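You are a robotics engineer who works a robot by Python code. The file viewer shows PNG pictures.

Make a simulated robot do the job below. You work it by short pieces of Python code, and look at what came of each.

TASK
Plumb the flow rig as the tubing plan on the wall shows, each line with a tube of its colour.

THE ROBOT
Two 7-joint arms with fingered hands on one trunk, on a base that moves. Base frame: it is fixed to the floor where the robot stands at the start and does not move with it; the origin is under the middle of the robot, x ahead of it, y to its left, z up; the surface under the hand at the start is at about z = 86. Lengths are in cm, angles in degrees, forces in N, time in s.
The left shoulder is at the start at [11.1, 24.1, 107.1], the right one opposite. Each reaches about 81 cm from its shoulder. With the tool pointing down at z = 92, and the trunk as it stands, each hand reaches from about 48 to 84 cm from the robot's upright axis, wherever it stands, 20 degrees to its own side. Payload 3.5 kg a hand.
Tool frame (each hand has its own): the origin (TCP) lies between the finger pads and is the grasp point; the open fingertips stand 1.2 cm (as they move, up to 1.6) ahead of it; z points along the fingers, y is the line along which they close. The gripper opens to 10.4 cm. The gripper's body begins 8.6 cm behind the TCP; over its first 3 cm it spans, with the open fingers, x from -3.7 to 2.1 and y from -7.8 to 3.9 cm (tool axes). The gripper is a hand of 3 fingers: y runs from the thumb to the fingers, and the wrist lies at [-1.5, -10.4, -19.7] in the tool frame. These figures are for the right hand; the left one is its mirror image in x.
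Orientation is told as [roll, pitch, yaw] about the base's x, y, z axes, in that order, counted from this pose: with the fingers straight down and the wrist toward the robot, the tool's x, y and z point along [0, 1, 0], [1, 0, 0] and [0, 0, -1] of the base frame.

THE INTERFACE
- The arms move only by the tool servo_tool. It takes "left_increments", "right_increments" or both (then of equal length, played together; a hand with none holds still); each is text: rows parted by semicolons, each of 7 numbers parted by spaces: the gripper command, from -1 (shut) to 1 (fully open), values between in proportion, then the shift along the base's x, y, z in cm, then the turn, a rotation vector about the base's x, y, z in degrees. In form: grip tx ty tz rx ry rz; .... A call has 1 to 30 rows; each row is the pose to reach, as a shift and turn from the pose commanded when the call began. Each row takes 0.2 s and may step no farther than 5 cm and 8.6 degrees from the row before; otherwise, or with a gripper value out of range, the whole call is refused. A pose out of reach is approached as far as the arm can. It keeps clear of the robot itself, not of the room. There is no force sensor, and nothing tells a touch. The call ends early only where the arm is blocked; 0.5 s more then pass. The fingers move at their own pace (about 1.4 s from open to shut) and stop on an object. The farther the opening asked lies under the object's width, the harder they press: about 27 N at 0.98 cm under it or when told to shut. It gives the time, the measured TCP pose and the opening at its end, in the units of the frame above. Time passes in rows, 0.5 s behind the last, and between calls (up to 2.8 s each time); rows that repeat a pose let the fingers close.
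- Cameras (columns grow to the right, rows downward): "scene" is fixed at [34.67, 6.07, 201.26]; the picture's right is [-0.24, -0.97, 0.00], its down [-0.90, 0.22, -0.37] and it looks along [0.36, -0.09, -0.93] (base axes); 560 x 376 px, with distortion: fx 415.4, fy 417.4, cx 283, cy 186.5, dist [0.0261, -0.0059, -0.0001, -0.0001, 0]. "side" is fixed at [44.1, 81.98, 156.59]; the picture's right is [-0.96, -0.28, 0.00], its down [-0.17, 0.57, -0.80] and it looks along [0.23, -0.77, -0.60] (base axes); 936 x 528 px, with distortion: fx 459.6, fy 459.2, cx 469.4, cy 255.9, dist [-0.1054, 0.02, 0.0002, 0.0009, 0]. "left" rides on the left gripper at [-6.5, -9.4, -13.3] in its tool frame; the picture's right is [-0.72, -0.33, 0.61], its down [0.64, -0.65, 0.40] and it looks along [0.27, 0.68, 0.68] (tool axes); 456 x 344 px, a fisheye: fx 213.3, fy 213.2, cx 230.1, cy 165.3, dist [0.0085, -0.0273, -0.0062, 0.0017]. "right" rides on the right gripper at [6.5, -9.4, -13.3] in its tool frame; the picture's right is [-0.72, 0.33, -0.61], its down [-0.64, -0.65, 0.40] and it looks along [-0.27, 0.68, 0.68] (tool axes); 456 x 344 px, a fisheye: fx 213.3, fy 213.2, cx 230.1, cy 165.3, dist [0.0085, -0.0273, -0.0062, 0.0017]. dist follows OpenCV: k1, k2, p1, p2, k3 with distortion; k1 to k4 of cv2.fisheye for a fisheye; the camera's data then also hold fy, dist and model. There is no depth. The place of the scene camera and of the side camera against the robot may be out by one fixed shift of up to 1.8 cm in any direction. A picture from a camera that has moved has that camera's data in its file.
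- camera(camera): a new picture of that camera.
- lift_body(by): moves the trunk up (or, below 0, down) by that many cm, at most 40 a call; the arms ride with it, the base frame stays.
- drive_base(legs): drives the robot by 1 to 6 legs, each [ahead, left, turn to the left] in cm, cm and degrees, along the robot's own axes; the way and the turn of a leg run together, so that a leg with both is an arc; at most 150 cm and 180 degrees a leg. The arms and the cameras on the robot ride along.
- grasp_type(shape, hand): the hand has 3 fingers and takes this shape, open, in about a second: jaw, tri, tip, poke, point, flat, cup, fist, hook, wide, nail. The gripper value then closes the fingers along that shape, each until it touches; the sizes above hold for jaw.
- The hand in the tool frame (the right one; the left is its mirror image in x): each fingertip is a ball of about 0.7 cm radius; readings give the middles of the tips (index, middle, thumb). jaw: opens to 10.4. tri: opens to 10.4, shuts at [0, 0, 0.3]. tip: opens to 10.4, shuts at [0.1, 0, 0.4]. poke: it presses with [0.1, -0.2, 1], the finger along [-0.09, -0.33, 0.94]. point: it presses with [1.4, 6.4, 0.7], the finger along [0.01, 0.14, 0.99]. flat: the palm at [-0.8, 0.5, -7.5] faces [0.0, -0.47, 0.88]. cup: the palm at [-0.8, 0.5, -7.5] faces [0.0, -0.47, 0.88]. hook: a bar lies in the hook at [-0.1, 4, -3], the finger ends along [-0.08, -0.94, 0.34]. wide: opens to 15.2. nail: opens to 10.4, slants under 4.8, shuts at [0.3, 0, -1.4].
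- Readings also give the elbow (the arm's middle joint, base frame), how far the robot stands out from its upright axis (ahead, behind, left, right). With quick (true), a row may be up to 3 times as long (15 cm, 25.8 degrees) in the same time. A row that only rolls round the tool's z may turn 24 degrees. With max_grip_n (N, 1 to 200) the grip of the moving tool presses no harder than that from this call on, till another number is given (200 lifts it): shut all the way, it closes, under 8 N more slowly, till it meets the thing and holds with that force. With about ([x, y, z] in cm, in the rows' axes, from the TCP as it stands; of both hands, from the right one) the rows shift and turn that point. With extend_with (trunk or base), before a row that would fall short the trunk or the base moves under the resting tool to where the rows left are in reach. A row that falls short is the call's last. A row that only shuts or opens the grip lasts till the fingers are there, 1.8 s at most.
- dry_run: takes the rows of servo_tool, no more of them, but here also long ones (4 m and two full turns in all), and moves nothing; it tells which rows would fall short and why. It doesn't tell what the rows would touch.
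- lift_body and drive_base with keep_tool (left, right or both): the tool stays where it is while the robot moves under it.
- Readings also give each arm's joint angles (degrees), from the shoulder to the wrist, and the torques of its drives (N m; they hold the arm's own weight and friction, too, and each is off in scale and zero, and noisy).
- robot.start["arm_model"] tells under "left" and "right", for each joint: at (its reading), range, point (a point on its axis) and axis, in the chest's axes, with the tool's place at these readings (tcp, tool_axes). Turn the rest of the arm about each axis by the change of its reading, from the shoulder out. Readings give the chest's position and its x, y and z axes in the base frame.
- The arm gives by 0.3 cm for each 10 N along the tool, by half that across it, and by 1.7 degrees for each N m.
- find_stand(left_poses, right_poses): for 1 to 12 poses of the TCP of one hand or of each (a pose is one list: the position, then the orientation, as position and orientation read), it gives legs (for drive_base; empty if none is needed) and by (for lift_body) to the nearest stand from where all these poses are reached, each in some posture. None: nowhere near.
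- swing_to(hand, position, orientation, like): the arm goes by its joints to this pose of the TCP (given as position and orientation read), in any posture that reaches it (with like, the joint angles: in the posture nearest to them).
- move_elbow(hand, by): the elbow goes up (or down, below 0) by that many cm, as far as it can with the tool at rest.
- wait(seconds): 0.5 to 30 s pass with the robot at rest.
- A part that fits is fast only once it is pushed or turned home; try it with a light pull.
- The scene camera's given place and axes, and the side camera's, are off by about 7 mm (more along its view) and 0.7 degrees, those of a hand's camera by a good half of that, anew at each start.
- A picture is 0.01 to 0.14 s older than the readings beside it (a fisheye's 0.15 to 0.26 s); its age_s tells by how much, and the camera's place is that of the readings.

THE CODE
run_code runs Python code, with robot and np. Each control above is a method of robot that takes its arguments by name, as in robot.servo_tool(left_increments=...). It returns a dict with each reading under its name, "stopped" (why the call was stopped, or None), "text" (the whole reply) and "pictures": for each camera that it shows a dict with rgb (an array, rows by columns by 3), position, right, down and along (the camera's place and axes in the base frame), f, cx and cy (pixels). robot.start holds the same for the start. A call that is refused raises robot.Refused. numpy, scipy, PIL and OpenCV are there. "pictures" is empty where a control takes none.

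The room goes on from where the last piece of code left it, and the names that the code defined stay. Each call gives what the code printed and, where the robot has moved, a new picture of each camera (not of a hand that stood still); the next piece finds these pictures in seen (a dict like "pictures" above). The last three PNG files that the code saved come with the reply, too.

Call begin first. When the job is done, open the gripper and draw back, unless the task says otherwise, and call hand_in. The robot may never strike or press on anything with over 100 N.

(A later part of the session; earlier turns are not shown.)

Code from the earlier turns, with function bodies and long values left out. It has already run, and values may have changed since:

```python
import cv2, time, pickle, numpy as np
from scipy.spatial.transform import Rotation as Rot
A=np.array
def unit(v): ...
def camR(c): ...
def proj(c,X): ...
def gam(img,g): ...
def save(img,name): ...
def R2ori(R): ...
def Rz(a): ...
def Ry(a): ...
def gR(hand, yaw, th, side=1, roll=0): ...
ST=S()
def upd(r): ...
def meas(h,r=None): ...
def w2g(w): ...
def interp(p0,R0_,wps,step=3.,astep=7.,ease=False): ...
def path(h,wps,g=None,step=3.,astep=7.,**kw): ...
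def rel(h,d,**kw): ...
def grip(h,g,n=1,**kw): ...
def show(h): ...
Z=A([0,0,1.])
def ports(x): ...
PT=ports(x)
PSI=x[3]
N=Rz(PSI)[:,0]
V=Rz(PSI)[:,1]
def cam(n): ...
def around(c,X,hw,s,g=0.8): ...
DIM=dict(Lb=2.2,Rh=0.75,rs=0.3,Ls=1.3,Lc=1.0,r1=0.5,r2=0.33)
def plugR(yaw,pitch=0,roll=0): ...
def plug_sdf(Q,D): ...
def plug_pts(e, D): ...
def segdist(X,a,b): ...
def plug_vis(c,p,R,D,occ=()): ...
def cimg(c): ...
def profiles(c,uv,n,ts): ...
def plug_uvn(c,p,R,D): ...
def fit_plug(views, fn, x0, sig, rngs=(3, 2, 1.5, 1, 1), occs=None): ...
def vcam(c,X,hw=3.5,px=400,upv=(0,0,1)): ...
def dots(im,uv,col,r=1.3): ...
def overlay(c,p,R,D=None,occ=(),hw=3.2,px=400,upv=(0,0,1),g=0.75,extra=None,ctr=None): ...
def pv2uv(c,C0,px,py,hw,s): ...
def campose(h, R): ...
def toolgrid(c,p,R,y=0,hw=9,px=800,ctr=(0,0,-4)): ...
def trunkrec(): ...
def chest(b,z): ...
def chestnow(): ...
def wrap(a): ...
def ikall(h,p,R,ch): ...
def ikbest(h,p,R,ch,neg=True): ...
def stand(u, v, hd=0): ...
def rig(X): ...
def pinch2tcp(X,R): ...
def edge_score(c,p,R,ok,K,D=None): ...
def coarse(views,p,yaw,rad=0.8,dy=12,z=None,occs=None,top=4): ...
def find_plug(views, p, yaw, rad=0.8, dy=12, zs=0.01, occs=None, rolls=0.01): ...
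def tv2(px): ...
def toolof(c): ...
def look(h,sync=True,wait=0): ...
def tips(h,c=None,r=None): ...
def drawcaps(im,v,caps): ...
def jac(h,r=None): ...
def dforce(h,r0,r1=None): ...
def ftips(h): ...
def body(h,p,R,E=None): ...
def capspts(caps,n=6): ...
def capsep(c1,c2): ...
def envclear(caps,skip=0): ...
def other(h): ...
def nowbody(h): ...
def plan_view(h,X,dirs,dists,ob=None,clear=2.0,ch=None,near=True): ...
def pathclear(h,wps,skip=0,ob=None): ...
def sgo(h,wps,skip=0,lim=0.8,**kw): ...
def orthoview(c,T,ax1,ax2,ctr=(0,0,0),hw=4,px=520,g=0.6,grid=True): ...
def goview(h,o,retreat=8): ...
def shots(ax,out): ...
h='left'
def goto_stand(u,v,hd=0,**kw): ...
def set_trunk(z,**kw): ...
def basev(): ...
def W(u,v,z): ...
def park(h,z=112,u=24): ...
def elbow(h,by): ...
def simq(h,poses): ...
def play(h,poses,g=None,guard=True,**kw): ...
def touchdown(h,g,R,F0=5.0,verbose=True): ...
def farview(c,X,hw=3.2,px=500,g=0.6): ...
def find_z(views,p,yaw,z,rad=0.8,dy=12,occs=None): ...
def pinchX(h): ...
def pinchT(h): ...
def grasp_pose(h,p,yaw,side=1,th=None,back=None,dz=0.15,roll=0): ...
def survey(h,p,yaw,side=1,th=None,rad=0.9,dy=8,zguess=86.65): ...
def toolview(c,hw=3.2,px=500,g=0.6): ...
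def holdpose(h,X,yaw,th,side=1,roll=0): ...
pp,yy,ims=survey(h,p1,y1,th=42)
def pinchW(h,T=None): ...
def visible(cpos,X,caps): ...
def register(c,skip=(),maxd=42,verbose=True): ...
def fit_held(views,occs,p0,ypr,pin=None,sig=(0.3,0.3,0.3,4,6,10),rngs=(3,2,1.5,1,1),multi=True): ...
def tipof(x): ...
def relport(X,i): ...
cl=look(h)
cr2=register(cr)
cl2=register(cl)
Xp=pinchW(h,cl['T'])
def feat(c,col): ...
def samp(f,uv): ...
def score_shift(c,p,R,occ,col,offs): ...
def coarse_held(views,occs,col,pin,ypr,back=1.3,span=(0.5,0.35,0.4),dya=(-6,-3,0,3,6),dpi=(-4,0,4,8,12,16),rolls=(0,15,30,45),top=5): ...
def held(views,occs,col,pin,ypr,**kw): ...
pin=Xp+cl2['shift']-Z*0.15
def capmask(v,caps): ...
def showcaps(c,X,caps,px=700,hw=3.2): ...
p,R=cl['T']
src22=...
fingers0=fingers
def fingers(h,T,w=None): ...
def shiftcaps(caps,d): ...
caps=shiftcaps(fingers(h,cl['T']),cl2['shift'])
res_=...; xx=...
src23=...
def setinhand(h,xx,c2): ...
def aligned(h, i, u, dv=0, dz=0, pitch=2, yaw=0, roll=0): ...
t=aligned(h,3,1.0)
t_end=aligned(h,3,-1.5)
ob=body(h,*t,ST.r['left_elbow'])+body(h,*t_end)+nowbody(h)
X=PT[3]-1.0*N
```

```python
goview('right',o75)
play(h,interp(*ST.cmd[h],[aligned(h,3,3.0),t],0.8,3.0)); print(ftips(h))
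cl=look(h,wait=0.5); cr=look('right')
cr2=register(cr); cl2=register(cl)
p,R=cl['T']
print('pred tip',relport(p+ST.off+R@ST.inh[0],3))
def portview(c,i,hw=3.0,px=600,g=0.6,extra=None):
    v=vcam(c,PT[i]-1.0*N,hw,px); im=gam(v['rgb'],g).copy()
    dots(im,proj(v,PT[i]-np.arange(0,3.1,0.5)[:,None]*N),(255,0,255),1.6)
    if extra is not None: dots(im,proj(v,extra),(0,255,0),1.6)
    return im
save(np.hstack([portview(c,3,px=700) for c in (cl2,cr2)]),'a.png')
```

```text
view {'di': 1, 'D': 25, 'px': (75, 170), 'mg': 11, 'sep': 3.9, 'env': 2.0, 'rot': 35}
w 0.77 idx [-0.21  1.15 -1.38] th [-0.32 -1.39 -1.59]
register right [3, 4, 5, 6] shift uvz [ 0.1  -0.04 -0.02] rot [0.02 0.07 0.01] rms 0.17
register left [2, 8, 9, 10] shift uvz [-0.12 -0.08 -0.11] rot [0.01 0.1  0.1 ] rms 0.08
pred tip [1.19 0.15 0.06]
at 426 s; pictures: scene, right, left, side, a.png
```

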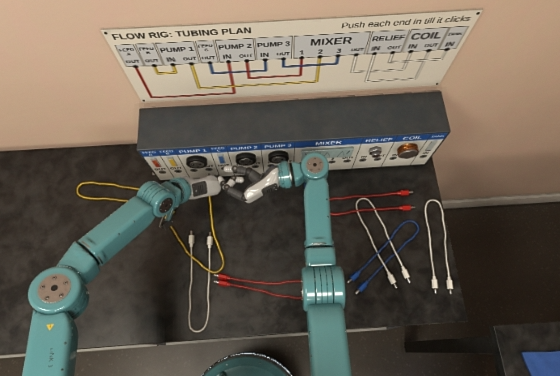

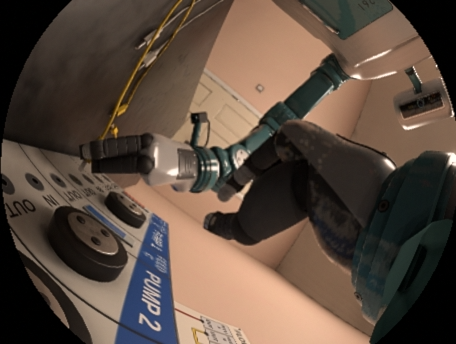

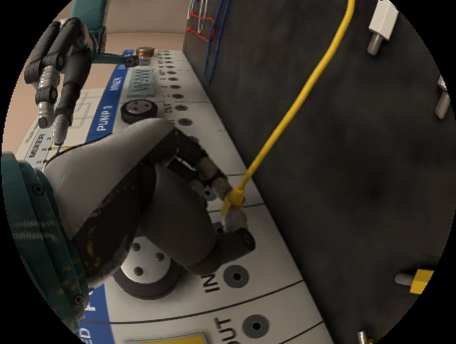

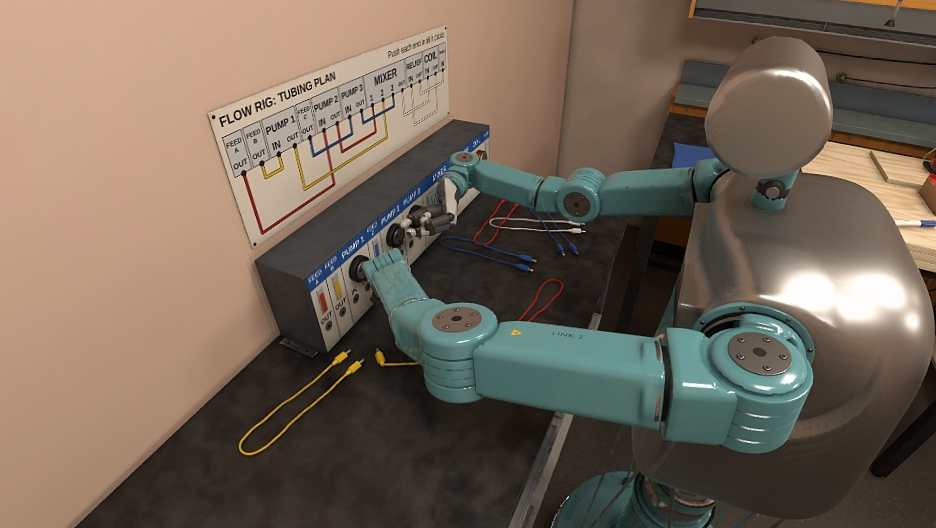

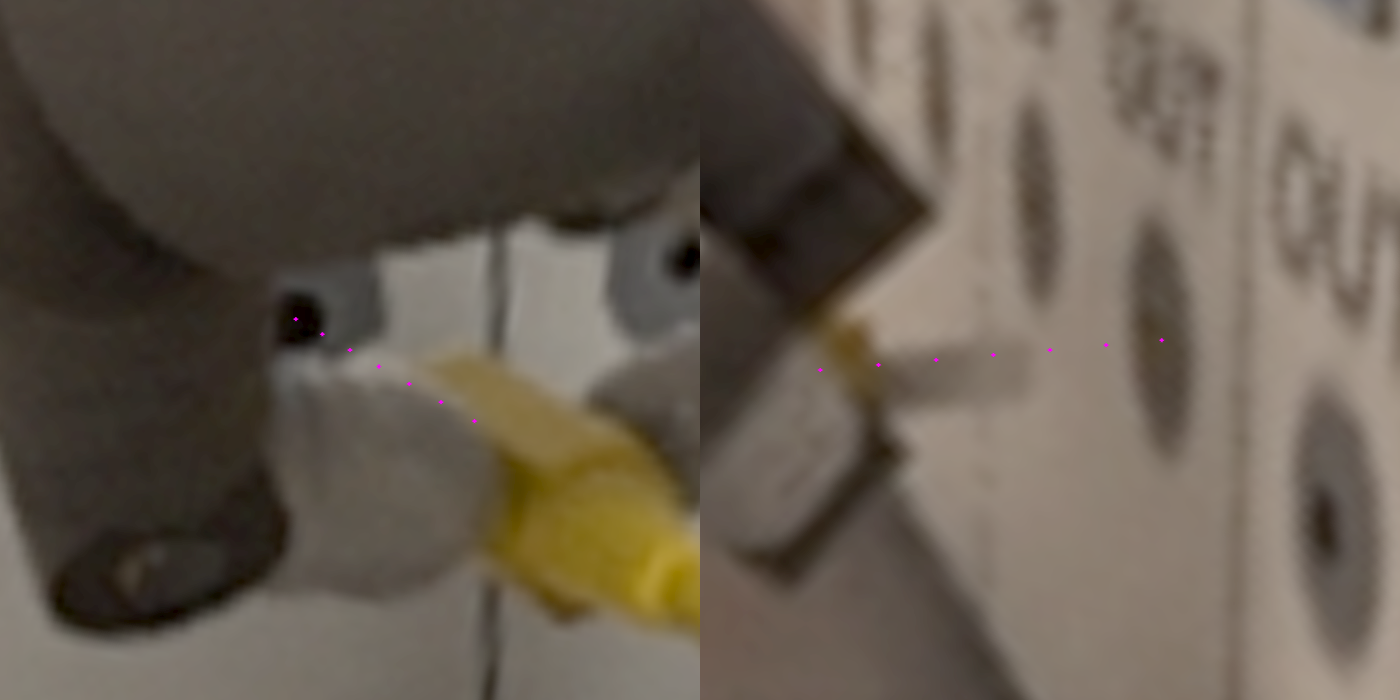

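```python
def measure(h,i,cl2,cr2,col,quick=True):
    p,R=cl2['T']; t,Rp=ST.inh; Rw=R@Rp; d=Rw[:,0]
    ya=np.degrees(np.arctan2(d[1],d[0])); pi=np.degrees(np.arcsin(d[2])); B=plugR(ya,pi).T@Rw; ro=np.degrees(np.arctan2(B[2,1],B[1,1]))
    front=p+cl2['shift']+R@t-DIM['Ls']*d
    caps=shiftcaps(fingers(h,cl2['T']),cl2['shift']); vs=[cl2]+([cr2] if cr2 is not None else [])
    res=held(vs,[caps]*len(vs),col,front-1.3*d,[ya,pi,ro],back=1.3,span=(0.5,0.35,0.28),dya=(-3,0,3),dpi=(-4,0,4),rolls=(-8,0,8))
    for s,x1,inl,tot,sd_ in res[:3]: print(round(s,1),x1[3:]-[PSI,0,0],round(inl),round(tot),'tip',relport(tipof(x1),i))
    xx=res[0][1]
    return xx,[overlay(c,xx[:3],plugR(*xx[3:]),occ=caps,px=600,g=0.6,extra=PT[i]-np.arange(0,1.1,0.5)[:,None]*N) for c in vs]
xx,ims=measure(h,3,cl2,cr2,'yellow')
save(np.hstack(ims),'a.png')
```

```text
28.5 [ 0.08  0.83 48.21] 51 61 tip [ 1.12  0.11 -0.18]
27.6 [ 2.09  0.44 48.33] 51 58 tip [ 1.09  0.22 -0.21]
27.3 [-0.27  0.97 41.84] 52 61 tip [ 1.11  0.07 -0.16]
at 426 s; pictures: a.png
```

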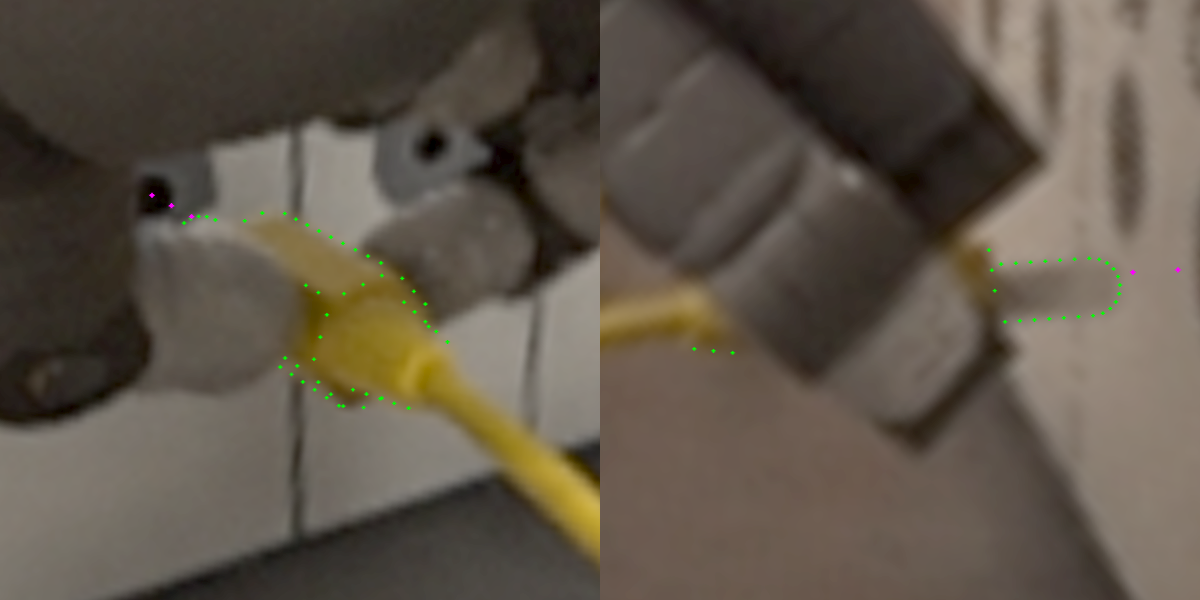

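```python
def nudge(h,du,dv=0,dz=0,**kw): return rel(h,du*N+dv*V+dz*Z,**kw)
setinhand(h,xx,cl2)
nudge(h,0.8,-0.11,0.18)
cl=look(h,sync=False,wait=0.5); cr=look('right'); cr2=register(cr); cl2=register(cl)
xx,ims=measure(h,3,cl2,cr2,'yellow'); e=relport(tipof(xx),3)
nudge(h,0.1,-e[1],-e[2]); upd(robot.wait(seconds=0.5)); r0=ST.r; p0=meas(h)[0]
def uvz(d): return A([d@N,d@V,d[2]])
seq=[]
for k in range(4):
    nudge(h,0.25); upd(robot.wait(seconds=0.5)); F=uvz(dforce(h,r0)); print(k,uvz(meas(h)[0]-p0),F,ftips(h))
    seq.append((look(h,sync=False),look('right')))
    if F[0]<-6: break
def rereg(c,ref):
    d=dict(c); 
    for k in ('position','right','down','along'): d[k]=ref[k]
    return d
save(np.vstack([np.hstack([toolview(a,3,400) for a,b in seq]),np.hstack([portview(rereg(b,cr2),3,px=400) for a,b in seq])]),'a.png')
```

```text
register right [5, 6] shift uvz [ 0.06  0.11 -0.08] rot [ 0.   -0.01  0.01] rms 0.04
register left [8, 9, 10] shift uvz [-0.1  -0.01 -0.03] rot [-0.05 -0.03 -0.05] rms 0.1
26.3 [-0.96  0.8  41.36] 49 65 tip [ 0.27 -0.09 -0.02]
25.9 [-1.53  0.85 44.64] 47 63 tip [ 0.23 -0.15 -0.03]
25.3 [-0.88  0.73 45.63] 49 61 tip [ 0.31 -0.07 -0.01]
0 [0.37 0.12 0.06] [ 0.28 -0.5  -0.31] w 0.77 idx [-0.21  1.15 -1.38] th [-0.32 -1.39 -1.59]
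1 [0.72 0.07 0.04] [-0.48  0.23  0.2 ] w 0.77 idx [-0.33  1.   -1.31] th [-0.32 -1.39 -1.59]
2 [ 0.91 -0.03  0.03] [-2.86  0.16  0.58] w 0.77 idx [-0.28  1.1  -1.31] th [-0.28 -1.33 -1.52]
3 [1.28 0.05 0.01] [-3.06 -0.52  1.1 ] w 0.77 idx [-0.28  1.1  -1.31] th [-0.28 -1.33 -1.52]
at 433 s; pictures: scene, left, side, a.png
```

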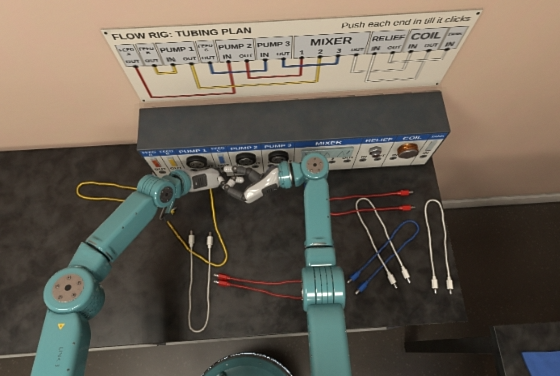

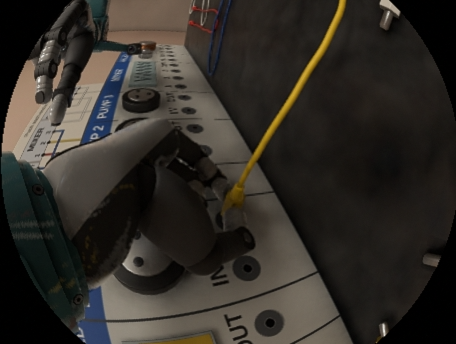

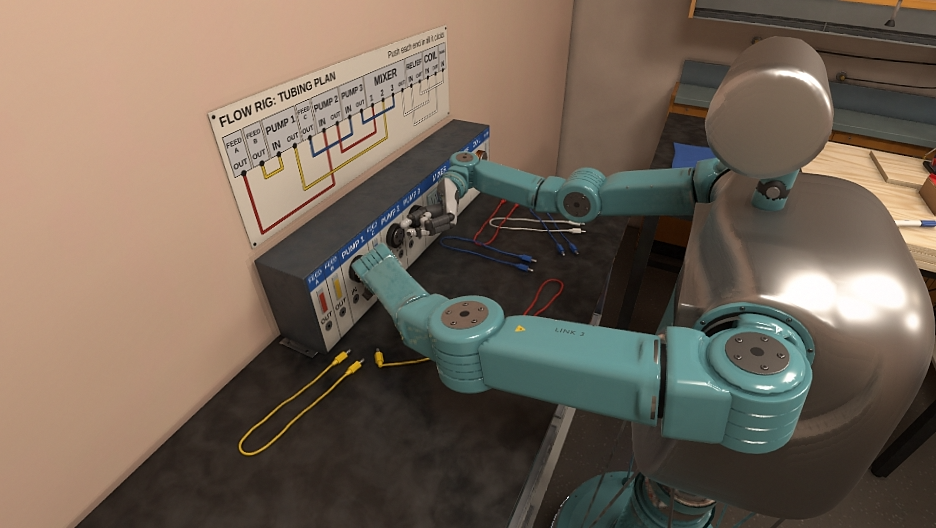

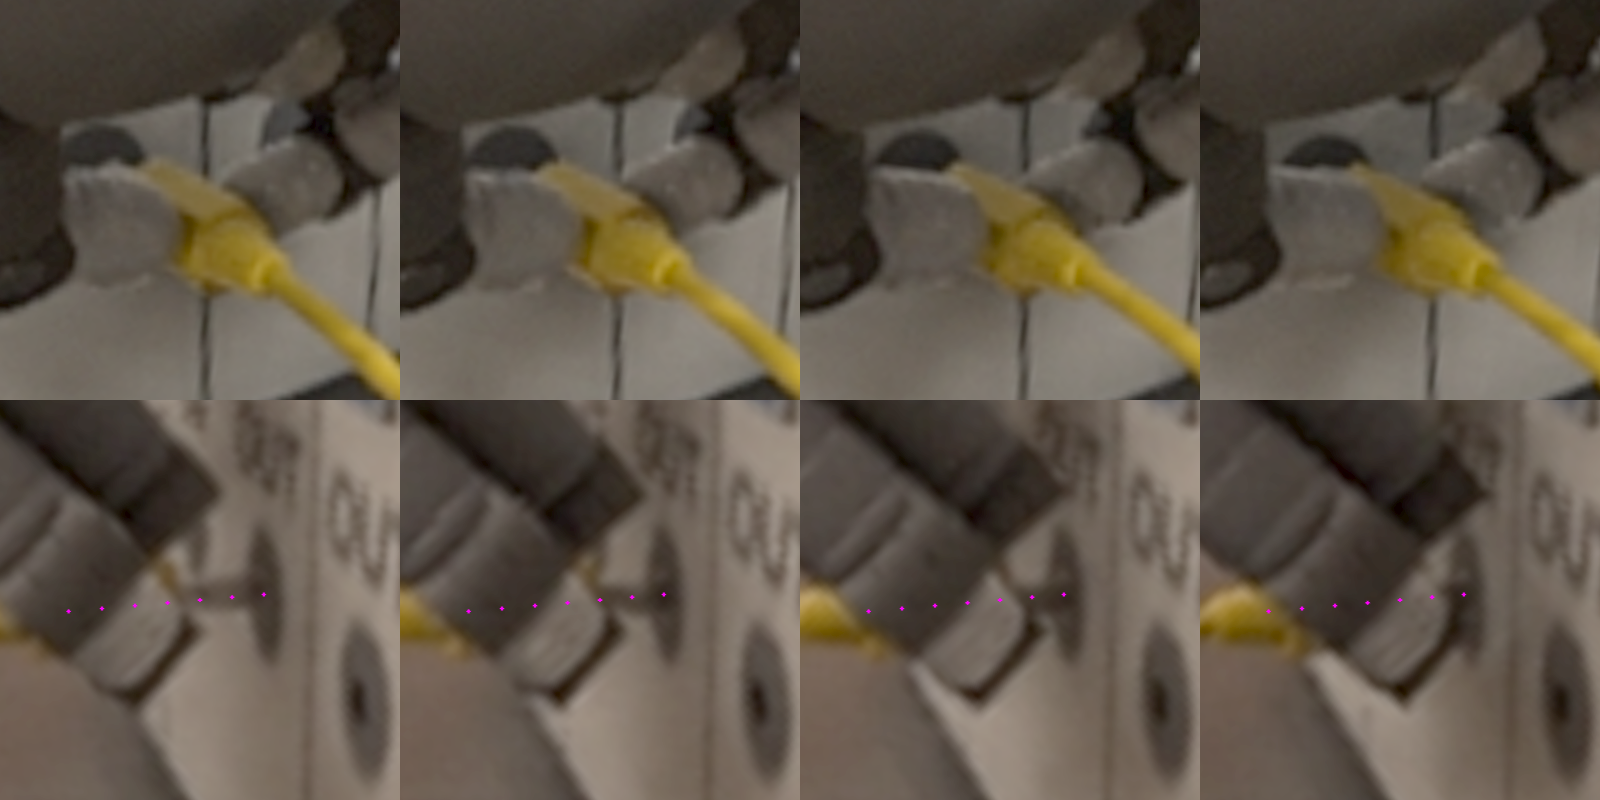

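```python
def pivot(h,deg,ax=None):
    p,R=ST.cmd[h]; X=pinchW(h); ax=R[:,1]*np.sign(R[:,1]@V) if ax is None else ax
    n=max(1,int(np.ceil(abs(deg)/3))); ps=[]
    for k in range(1,n+1):
        Q=Rot.from_rotvec(-ax*np.radians(deg*k/n)).as_matrix(); ps.append((X+Q@(p-X),Q@R))
    return play(h,ps,guard=False)
print('sep',capsep(nowbody('left'),nowbody('right')))
Fb=uvz(dforce(h,r0)); X0=pinchW(h,meas(h))
pivot(h,12); upd(robot.wait(seconds=0.5)); show(h); print(uvz(pinchW(h,meas(h))-X0),uvz(dforce(h,r0)),ftips(h))
seq=[(look(h,sync=False),look('right'))]; r1=ST.r; p1_=meas(h)[0]
for k in range(7):
    nudge(h,0.15); upd(robot.wait(seconds=0.5)); F=uvz(dforce(h,r1)); print(k,uvz(meas(h)[0]-p1_),F,ftips(h))
    seq.append((look(h,sync=False),look('right')))
    if F[0]<-12: break
sq=[seq[i] for i in np.linspace(0,len(seq)-1,4).round().astype(int)]
save(np.vstack([np.hstack([toolview(a,3,400) for a,b in sq]),np.hstack([portview(rereg(b,cr2),3,px=400) for a,b in sq])]),'a.png')
```

```text
sep 4.087948128041581
left p [85.16, 16.82, 91.61] o [48.8, -0.1, -97.4] w 0.73 q [91.3, 12.8, -109.7, 56.4, 91.6, -10.8, -56.7] el [54.66, 48.07, 114.94] | base [14.48, 26.8, -10.0] chest [18.8, 25.97, 119.84] [0.976, -0.1722, -0.1333] t 434.3
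[-0.02  0.11  0.01] [-5.9  -1.52 -0.19] w 0.73 idx [-0.28  1.1  -1.31] th [-0.21 -1.31 -1.58]
0 [ 0.04 -0.02 -0.02] [-4.54  2.24  1.05] w 0.73 idx [-0.28  1.1  -1.31] th [-0.32 -1.29 -1.6 ]
1 [ 0.13 -0.19 -0.01] [-5.92  2.02  0.45] w 0.74 idx [-0.28  1.1  -1.31] th [-0.32 -1.29 -1.6 ]
2 [ 0.18 -0.18 -0.03] [-6.93  1.87  0.74] w 0.74 idx [-0.28  1.1  -1.31] th [-0.32 -1.29 -1.6 ]
3 [ 0.31 -0.17 -0.17] [-7.66  3.14  2.96] w 0.76 idx [-0.31  1.05 -1.28] th [-0.32 -1.29 -1.6 ]
4 [ 0.58 -0.17 -0.08] [-7.99  3.56  1.28] w 0.80 idx [-0.31  1.05 -1.28] th [-0.32 -1.29 -1.6 ]
5 [ 0.62 -0.15 -0.05] [-8.35  5.06  1.65] w 0.83 idx [-0.31  1.06 -1.42] th [-0.32 -1.29 -1.6 ]
6 [ 0.79 -0.2  -0.05] [-7.87  3.53  1.72] w 0.83 idx [-0.31  1.06 -1.42] th [-0.32 -1.29 -1.6 ]
at 441 s; pictures: scene, left, side, a.png
```

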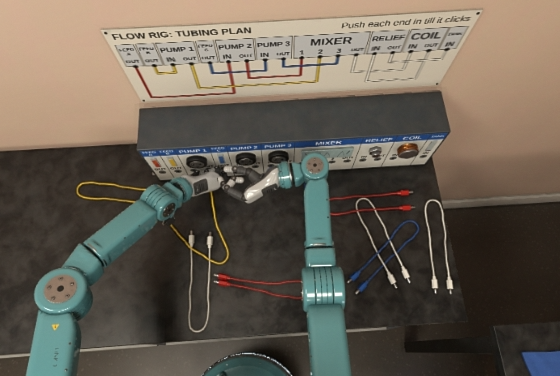

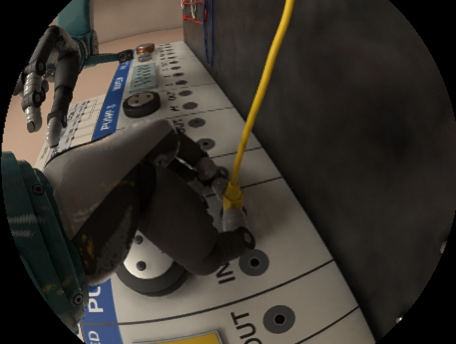

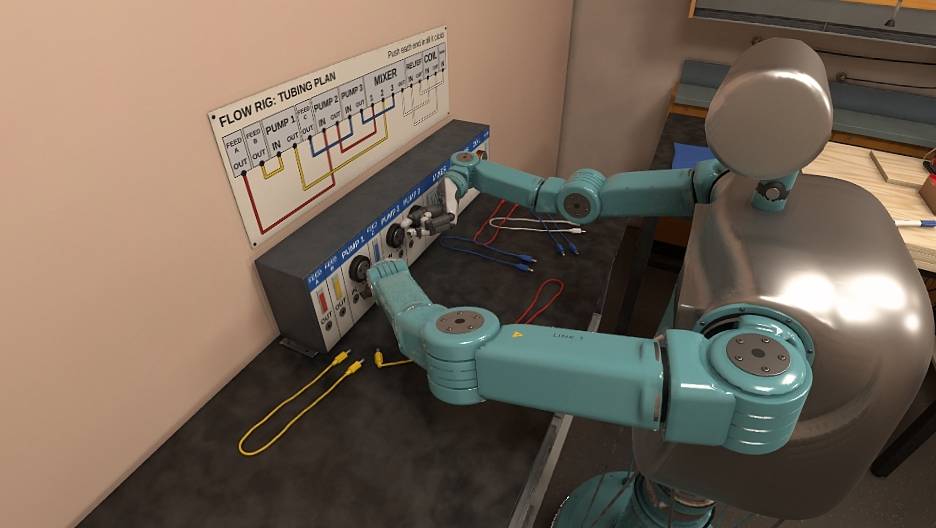

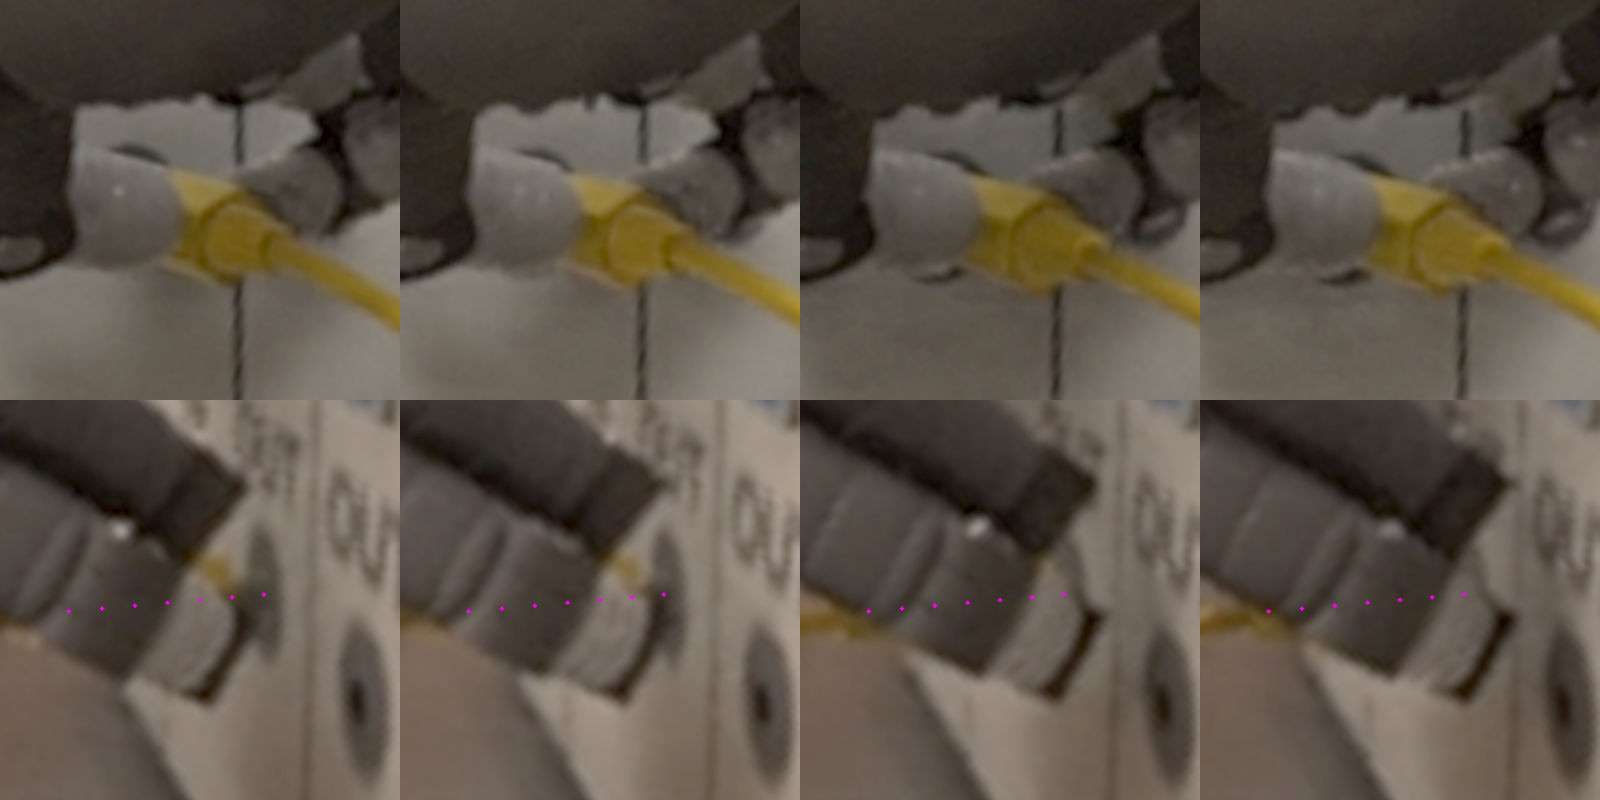

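```python
nudge(h,-0.35); grip(h,w2g(2.2),2); print(ftips(h))
nudge(h,-1.5,0,2.5,step=1)
cl=look(h,wait=0.5); cr=look('right'); cl2=register(cl); cr2=register(cr)
def depth(views,i,col=None,u0=(0,0.25,0.5,0.8),occs=None):
    fn=lambda x,k:(PT[i]-x[0]*N+x[4]*V+x[5]*Z,plugR(PSI+x[1],x[2],x[3]),DIM); best=None
    for u in u0:
        for ro in (0,20,40):
            xx,inl,tot,sd=fit_plug(views,fn,[u,0,0,ro,0,0],[0.4,1.5,1.5,15,0.03,0.03],rngs=(2,1.2,1),occs=occs)
            if best is None or inl>best[1]: best=(xx,inl,tot)
    xx,inl,tot=best; print('port',i+1,'gap %.2f'%xx[0],xx[1:],round(inl),round(tot))
    return xx[0],[overlay(c,*fn(xx,0),occ=occs[k] if occs else (),px=500,g=0.6) for k,c in enumerate(views)]
caps=shiftcaps(fingers(h,cl['T'],2.2),cl2['shift'])
gap,ims=depth([cl2,cr2],3,occs=[caps,caps])
save(np.hstack(ims+[portview(cr2,3,px=500)]),'a.png')
```

```text
w 2.21 idx [-0.28  1.78 -1.37] th [-0.27 -1.93 -1.48]
register left [2, 3, 6, 8, 9, 10] shift uvz [ 0.03 -0.07  0.01] rot [ 0.11 -0.03  0.02] rms 0.16
register right [5, 6] shift uvz [ 0.01  0.02 -0.05] rot [-0.   -0.01  0.  ] rms 0.02
port 4 gap -0.12 [ -0.52  -0.65 -21.56   0.02   0.01] 80 111
at 445 s; pictures: scene, left, side, a.png
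```

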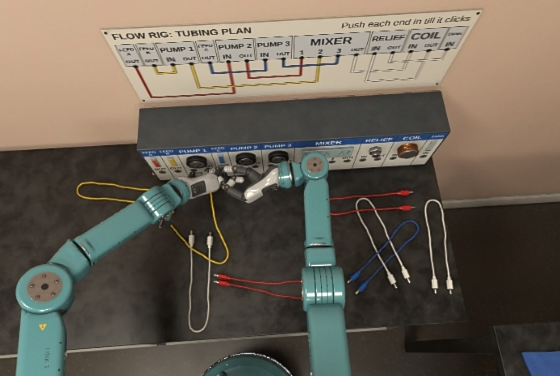

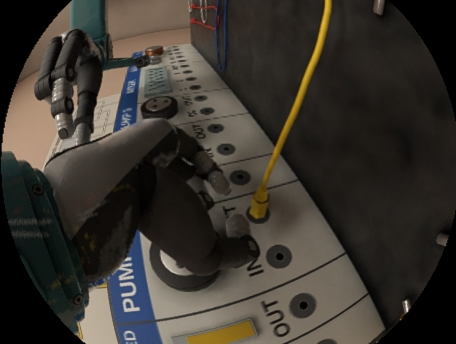

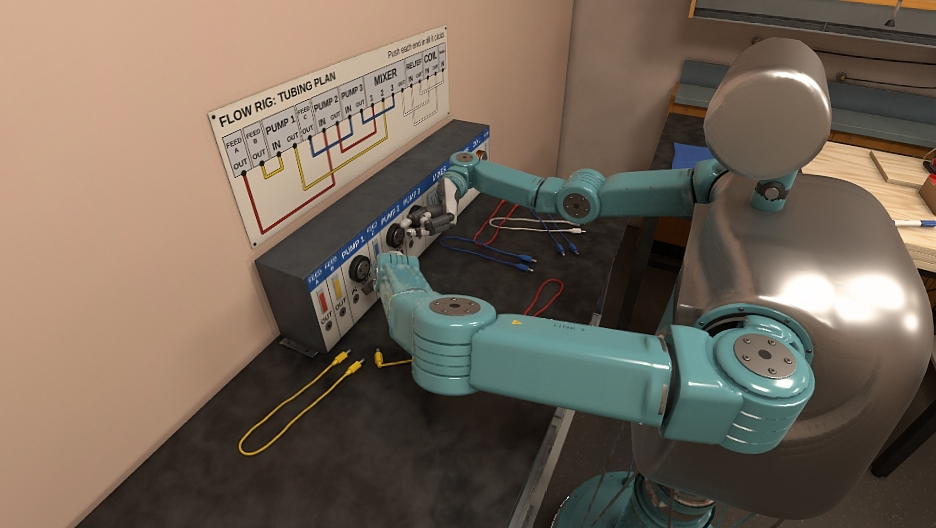

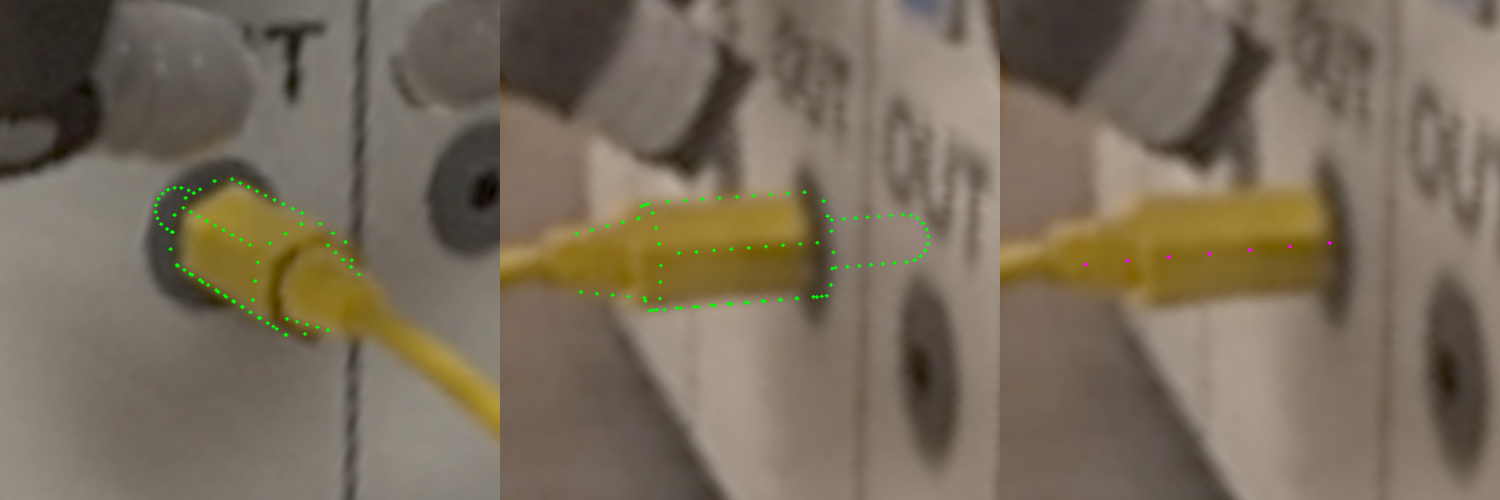

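```python
src24=r'''
def uvz(d): return A([d@N,d@V,d[2]])
def nudge(h,du,dv=0,dz=0,**kw): return rel(h,du*N+dv*V+dz*Z,**kw)
def depth(views,i,col,occs=None,px=400,quiet=False):
    D=dict(DIM); Ls=DIM['Ls']; DIM['Ls']=0.32
    try:
        us=np.arange(-0.2,1.3,0.02); best=None; tab=[]
        for ro in range(0,60,6):
            R=plugR(PSI,0,ro)
            s=0
            for k,c in enumerate(views):
                oc=list(occs[k]) if occs else []
                oc.append((PT[i]-0.3*N,PT[i]+0.3*N,0.36))
                s=s+score_shift(c,PT[i]-0.3*N,R,oc,col,-(us-0.3)[:,None]*N)
            j=s.argmax(); tab.append((s[j],us[j],ro))
        tab.sort(reverse=True); s,u,ro=tab[0]
        if not quiet: print('port',i+1,'gap %.2f'%u,'roll',ro,'score %.0f'%s,[round(float(t[1]),2) for t in tab[1:4]])
        ims=[overlay(c,PT[i]-u*N,plugR(PSI,0,ro),occ=(list(occs[k]) if occs else [])+[(PT[i]-u*N,PT[i]+0.3*N,0.36)],px=px,g=0.6,hw=2.6) for k,c in enumerate(views)]
    finally: DIM['Ls']=Ls
    return u,ims
'''
open('lib24.py','w').write(src24); exec(src24)
gap,ims=depth([cl2],3,'yellow',[caps]); gap,ims2=depth([cr2],3,'yellow',[caps]); ims+=ims2
def pinch_at(h,i,u,th,roll=0,dz=0,dv=0,off=None):
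    R=gR(h,PSI,th,1,roll); return PT[i]-u*N+dz*Z+dv*V-R@pinchT(h)-(ST.off if off is None else off),R
ST.off=cl2['shift']
path(h,[pinch_at(h,3,3.5,45,dz=2),pinch_at(h,3,3.5,45,dz=0.1)],step=1)
grip(h,w2g(0.5),2,max_grip_n=8); upd(robot.wait(seconds=0.7)); print(ftips(h))
r1=ST.r; p1_=meas(h)[0]; seq=[]
for k in range(12):
    nudge(h,0.2); upd(robot.wait(seconds=0.5)); F=uvz(dforce(h,r1)); print(k,uvz(meas(h)[0]-p1_),F,ftips(h))
    seq.append((look(h,sync=False),look('right')))
    if F[0]<-24: break
sq=[seq[i] for i in np.linspace(0,len(seq)-1,4).round().astype(int)]
save(np.vstack([np.hstack([toolview(a,3,400) for a,b in sq]),np.hstack([portview(rereg(b,cr2),3,px=400) for a,b in sq])]),'a.png')
save(np.hstack(ims),'b.png')
```

```text
port 4 gap 0.12 roll 42 score 27 [0.06, 0.08, 0.1]
port 4 gap 0.02 roll 36 score 27 [-0.0, 0.02, 0.14]
w 0.57 idx [-0.33  0.99 -1.41] th [-0.29 -1.16 -1.54]
0 [ 0.2  -0.09 -0.12] [-1.34  1.96  0.29] w 0.62 idx [-0.33  0.99 -1.41] th [-0.19 -1.09 -1.49]
1 [ 0.32 -0.08 -0.15] [ 0.13  1.   -0.48] w 0.62 idx [-0.33  0.99 -1.41] th [-0.34 -1.1  -1.46]
2 [ 0.36  0.02 -0.15] [-2.51  1.8   0.43] w 0.58 idx [-0.32  1.06 -1.34] th [-0.24 -1.   -1.55]
3 [ 0.64  0.03 -0.22] [-8.48  2.35  0.16] w 0.67 idx [-0.32  1.06 -1.34] th [-0.25 -0.97 -1.52]
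4 [ 0.53 -0.02 -0.21] [-9.71  2.95 -0.63] w 0.66 idx [-0.32  1.06 -1.34] th [-0.27 -0.95 -1.58]
5 [ 0.74 -0.08 -0.3 ] [-10.01   1.64  -0.36] w 0.68 idx [-0.4   0.87 -1.43] th [-0.37 -1.11 -1.67]
6 [ 0.8  -0.12 -0.27] [-11.28   0.72  -0.59] w 0.76 idx [-0.45  0.88 -1.48] th [-0.36 -1.07 -1.73]
7 [ 0.83 -0.17 -0.32] [-17.99   1.54  -0.72] w 0.79 idx [-0.45  0.88 -1.48] th [-0.53 -1.1  -1.69]
8 [ 0.94 -0.18 -0.35] [-21.28   0.89  -1.3 ] w 0.80 idx [-0.48  0.75 -1.53] th [-0.53 -1.1  -1.69]
9 [ 0.88 -0.21 -0.37] [-23.     0.23  -0.5 ] w 0.82 idx [-0.43  0.79 -1.63] th [-0.6  -1.11 -1.72]
10 [ 1.03 -0.36 -0.5 ] [-27.37   0.98  -1.58] w 0.87 idx [-0.43  0.79 -1.63] th [-0.6  -1.11 -1.72]
at 460 s; pictures: scene, left, side, a.png, b.png
```

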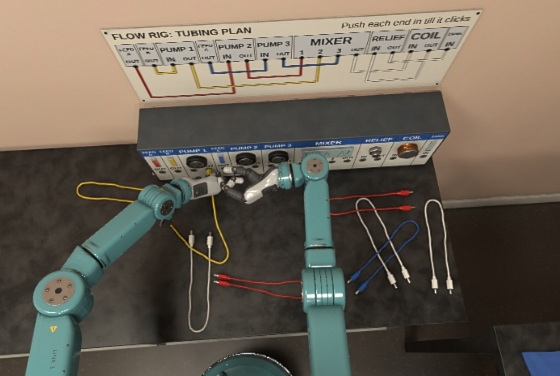

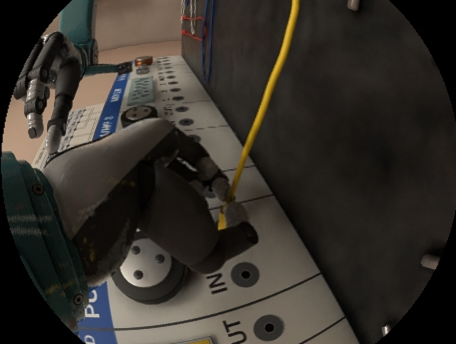

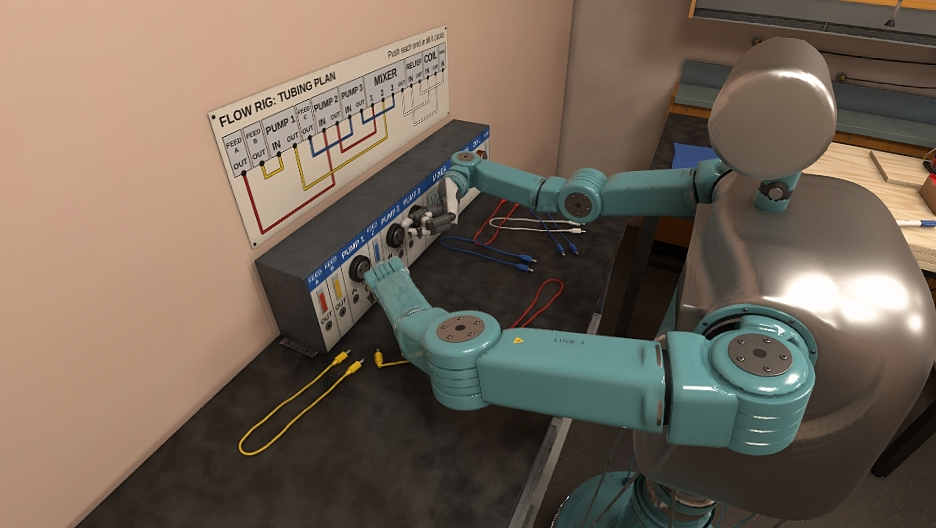

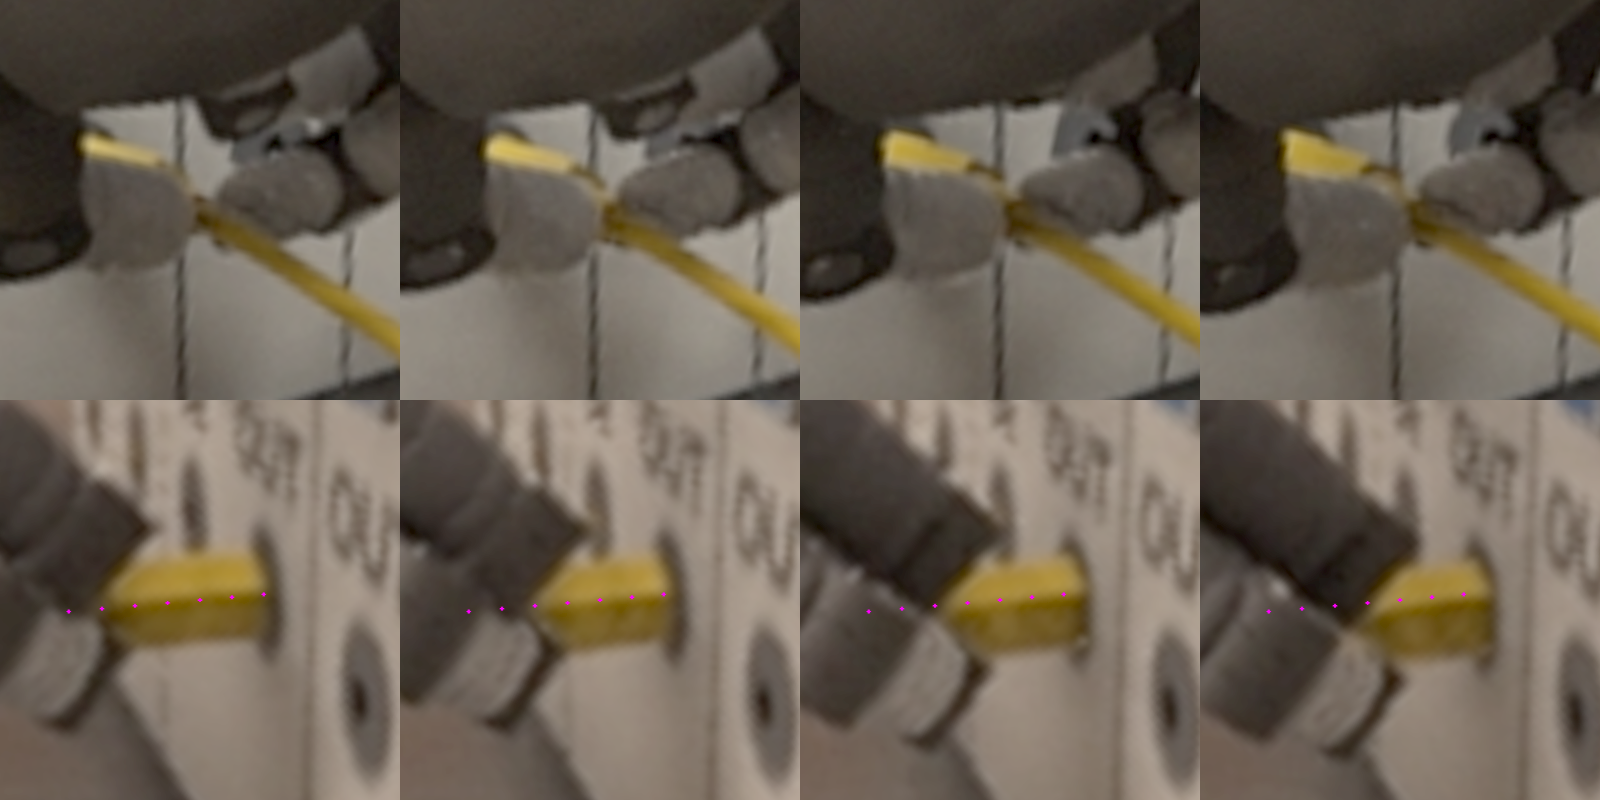

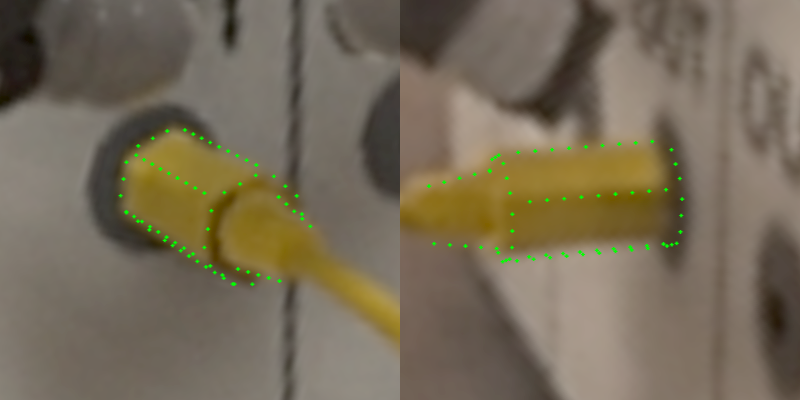

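```python
nudge(h,-1.4,step=0.7); upd(robot.wait(seconds=0.5)); print(uvz(meas(h)[0]-p1_),uvz(dforce(h,r1)),ftips(h))
for k in range(3):
    nudge(h,-0.25); upd(robot.wait(seconds=0.5)); print(uvz(meas(h)[0]-p1_),uvz(dforce(h,r1)),ftips(h))
grip(h,w2g(2.2),2,max_grip_n=200)
path(h,[pinch_at(h,3,3.3,48,dz=2.8)],step=1)
cl=look(h,wait=0.5); cr=look('right'); cl2=register(cl); cr2=register(cr)
caps=shiftcaps(fingers(h,cl['T'],2.2),cl2['shift'])
gap,ims=depth([cl2],3,'yellow',[caps]); gap,ims2=depth([cr2],3,'yellow',[caps]); ims+=ims2
save(np.hstack(ims+[portview(cr2,3,px=400)]),'a.png')
```

```text
[ 0.63 -0.14 -0.28] [-2.11  0.08 -0.88] w 0.58 idx [-0.4   0.87 -1.42] th [-0.46 -1.11 -1.57]
[ 0.54 -0.03 -0.11] [ 1.15 -1.6  -1.17] w 0.57 idx [-0.29  0.89 -1.37] th [-0.15 -1.02 -1.47]
[ 0.28  0.12 -0.08] [ 1.28 -1.33 -0.59] w 0.49 idx [-0.28  0.95 -1.31] th [-0.15 -1.02 -1.47]
[-0.13  0.16 -0.28] [-0.5  -0.39  0.6 ] w 0.53 idx [-0.26  1.05 -1.33] th [-0.26 -0.98 -1.47]
register left [2, 3, 6, 8, 9, 10] shift uvz [-0.11 -0.07  0.01] rot [ 0.04 -0.07 -0.04] rms 0.15
register right [5, 6] shift uvz [-0.   -0.06  0.05] rot [-0.09  0.02 -0.03] rms 0.14
port 4 gap -0.06 roll 24 score 29 [-0.06, -0.06, -0.06]
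port 4 gap -0.10 roll 30 score 28 [-0.08, -0.1, -0.1]
at 467 s; pictures: scene, left, side, a.png
```

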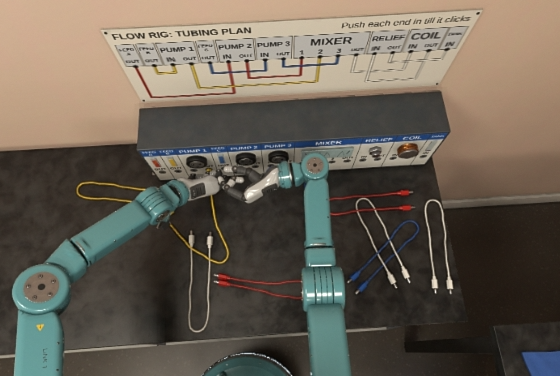

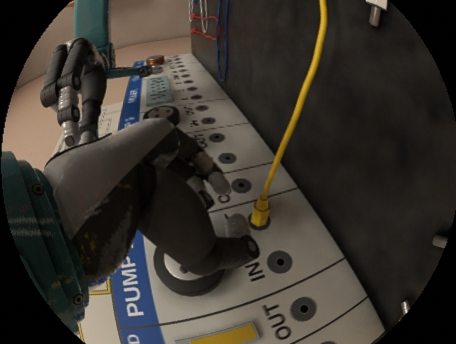

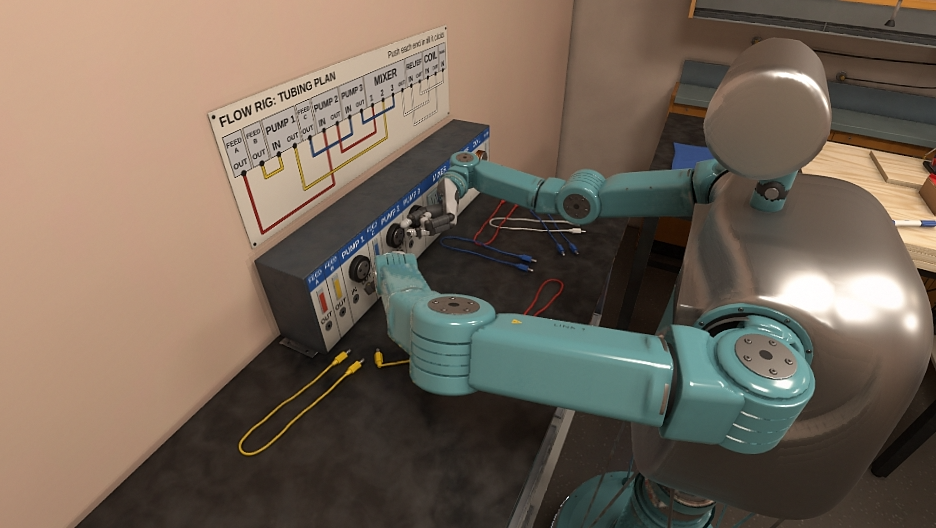

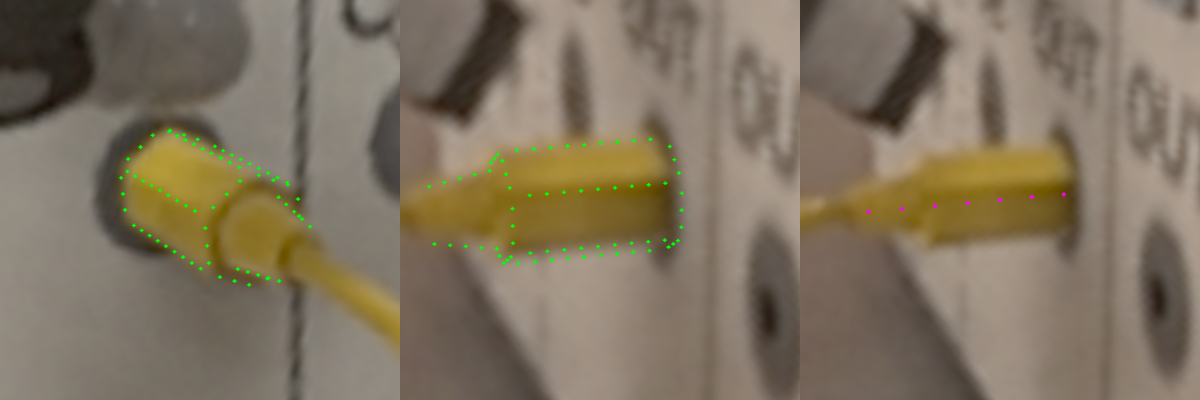

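```python
DONE={3:'yellow'}
pO,RO=ST.cmd['right']
sgo('right',[(pO-6*N-8*V+4*Z,RO),(W(24,-40,112),gR('right',PSI,40))])
nudge(h,-5,0,5); sgo(h,[(W(24,16,112),gR(h,PSI,40))])
src25=r'''
def rigview(c,ur=(-6,50),vr=(-90,36),s=12,z=86.4,g=0.75):
    us=np.arange(ur[0],ur[1],1/s); vs=np.arange(vr[1],vr[0],-1/s); Vv,U=np.meshgrid(vs,us)
    X=PT[0]-U.ravel()[:,None]*N+Vv.ravel()[:,None]*V; X[:,2]=z
    uv=proj(c,X).astype(np.float32); im=gam(cv2.remap(c['rgb'],uv[:,0].reshape(U.shape),uv[:,1].reshape(U.shape),cv2.INTER_CUBIC),g).copy()
    st=10 if s<20 else 5
    for u in range(int(np.ceil(ur[0]/st))*st,int(ur[1])+1,st):
        for v in range(int(np.ceil(vr[0]/st))*st,int(vr[1])+1,st): cv2.drawMarker(im,(int(round((vr[1]-v)*s)),int(round((u-ur[0])*s))),(0,255,0),cv2.MARKER_CROSS,6,1)
        cv2.putText(im,str(u),(2,int((u-ur[0])*s)+4),0,0.45,(0,255,0),1)
    for v in range(int(np.ceil(vr[0]/st))*st,int(vr[1])+1,st): cv2.putText(im,str(v),(int((vr[1]-v)*s)-10,im.shape[0]-4),0,0.45,(0,255,0),1)
    return im
def locate(views,u,v,yaw,rad=1.2,dy=20,z=86.45):
    p,y,q=find_z(views,W(u,v,z),PSI+yaw,z,rad,dy); print('plug',rig(p)[:2],round(wrap(y-PSI),1),[float(t) for t in q]); return p,y
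'''
open('lib25.py','w').write(src25); exec(src25)
scn=cam('scene'); save(rigview(scn),'a.png')
```

```text
at 477 s; pictures: scene, right, left, side, a.png
```

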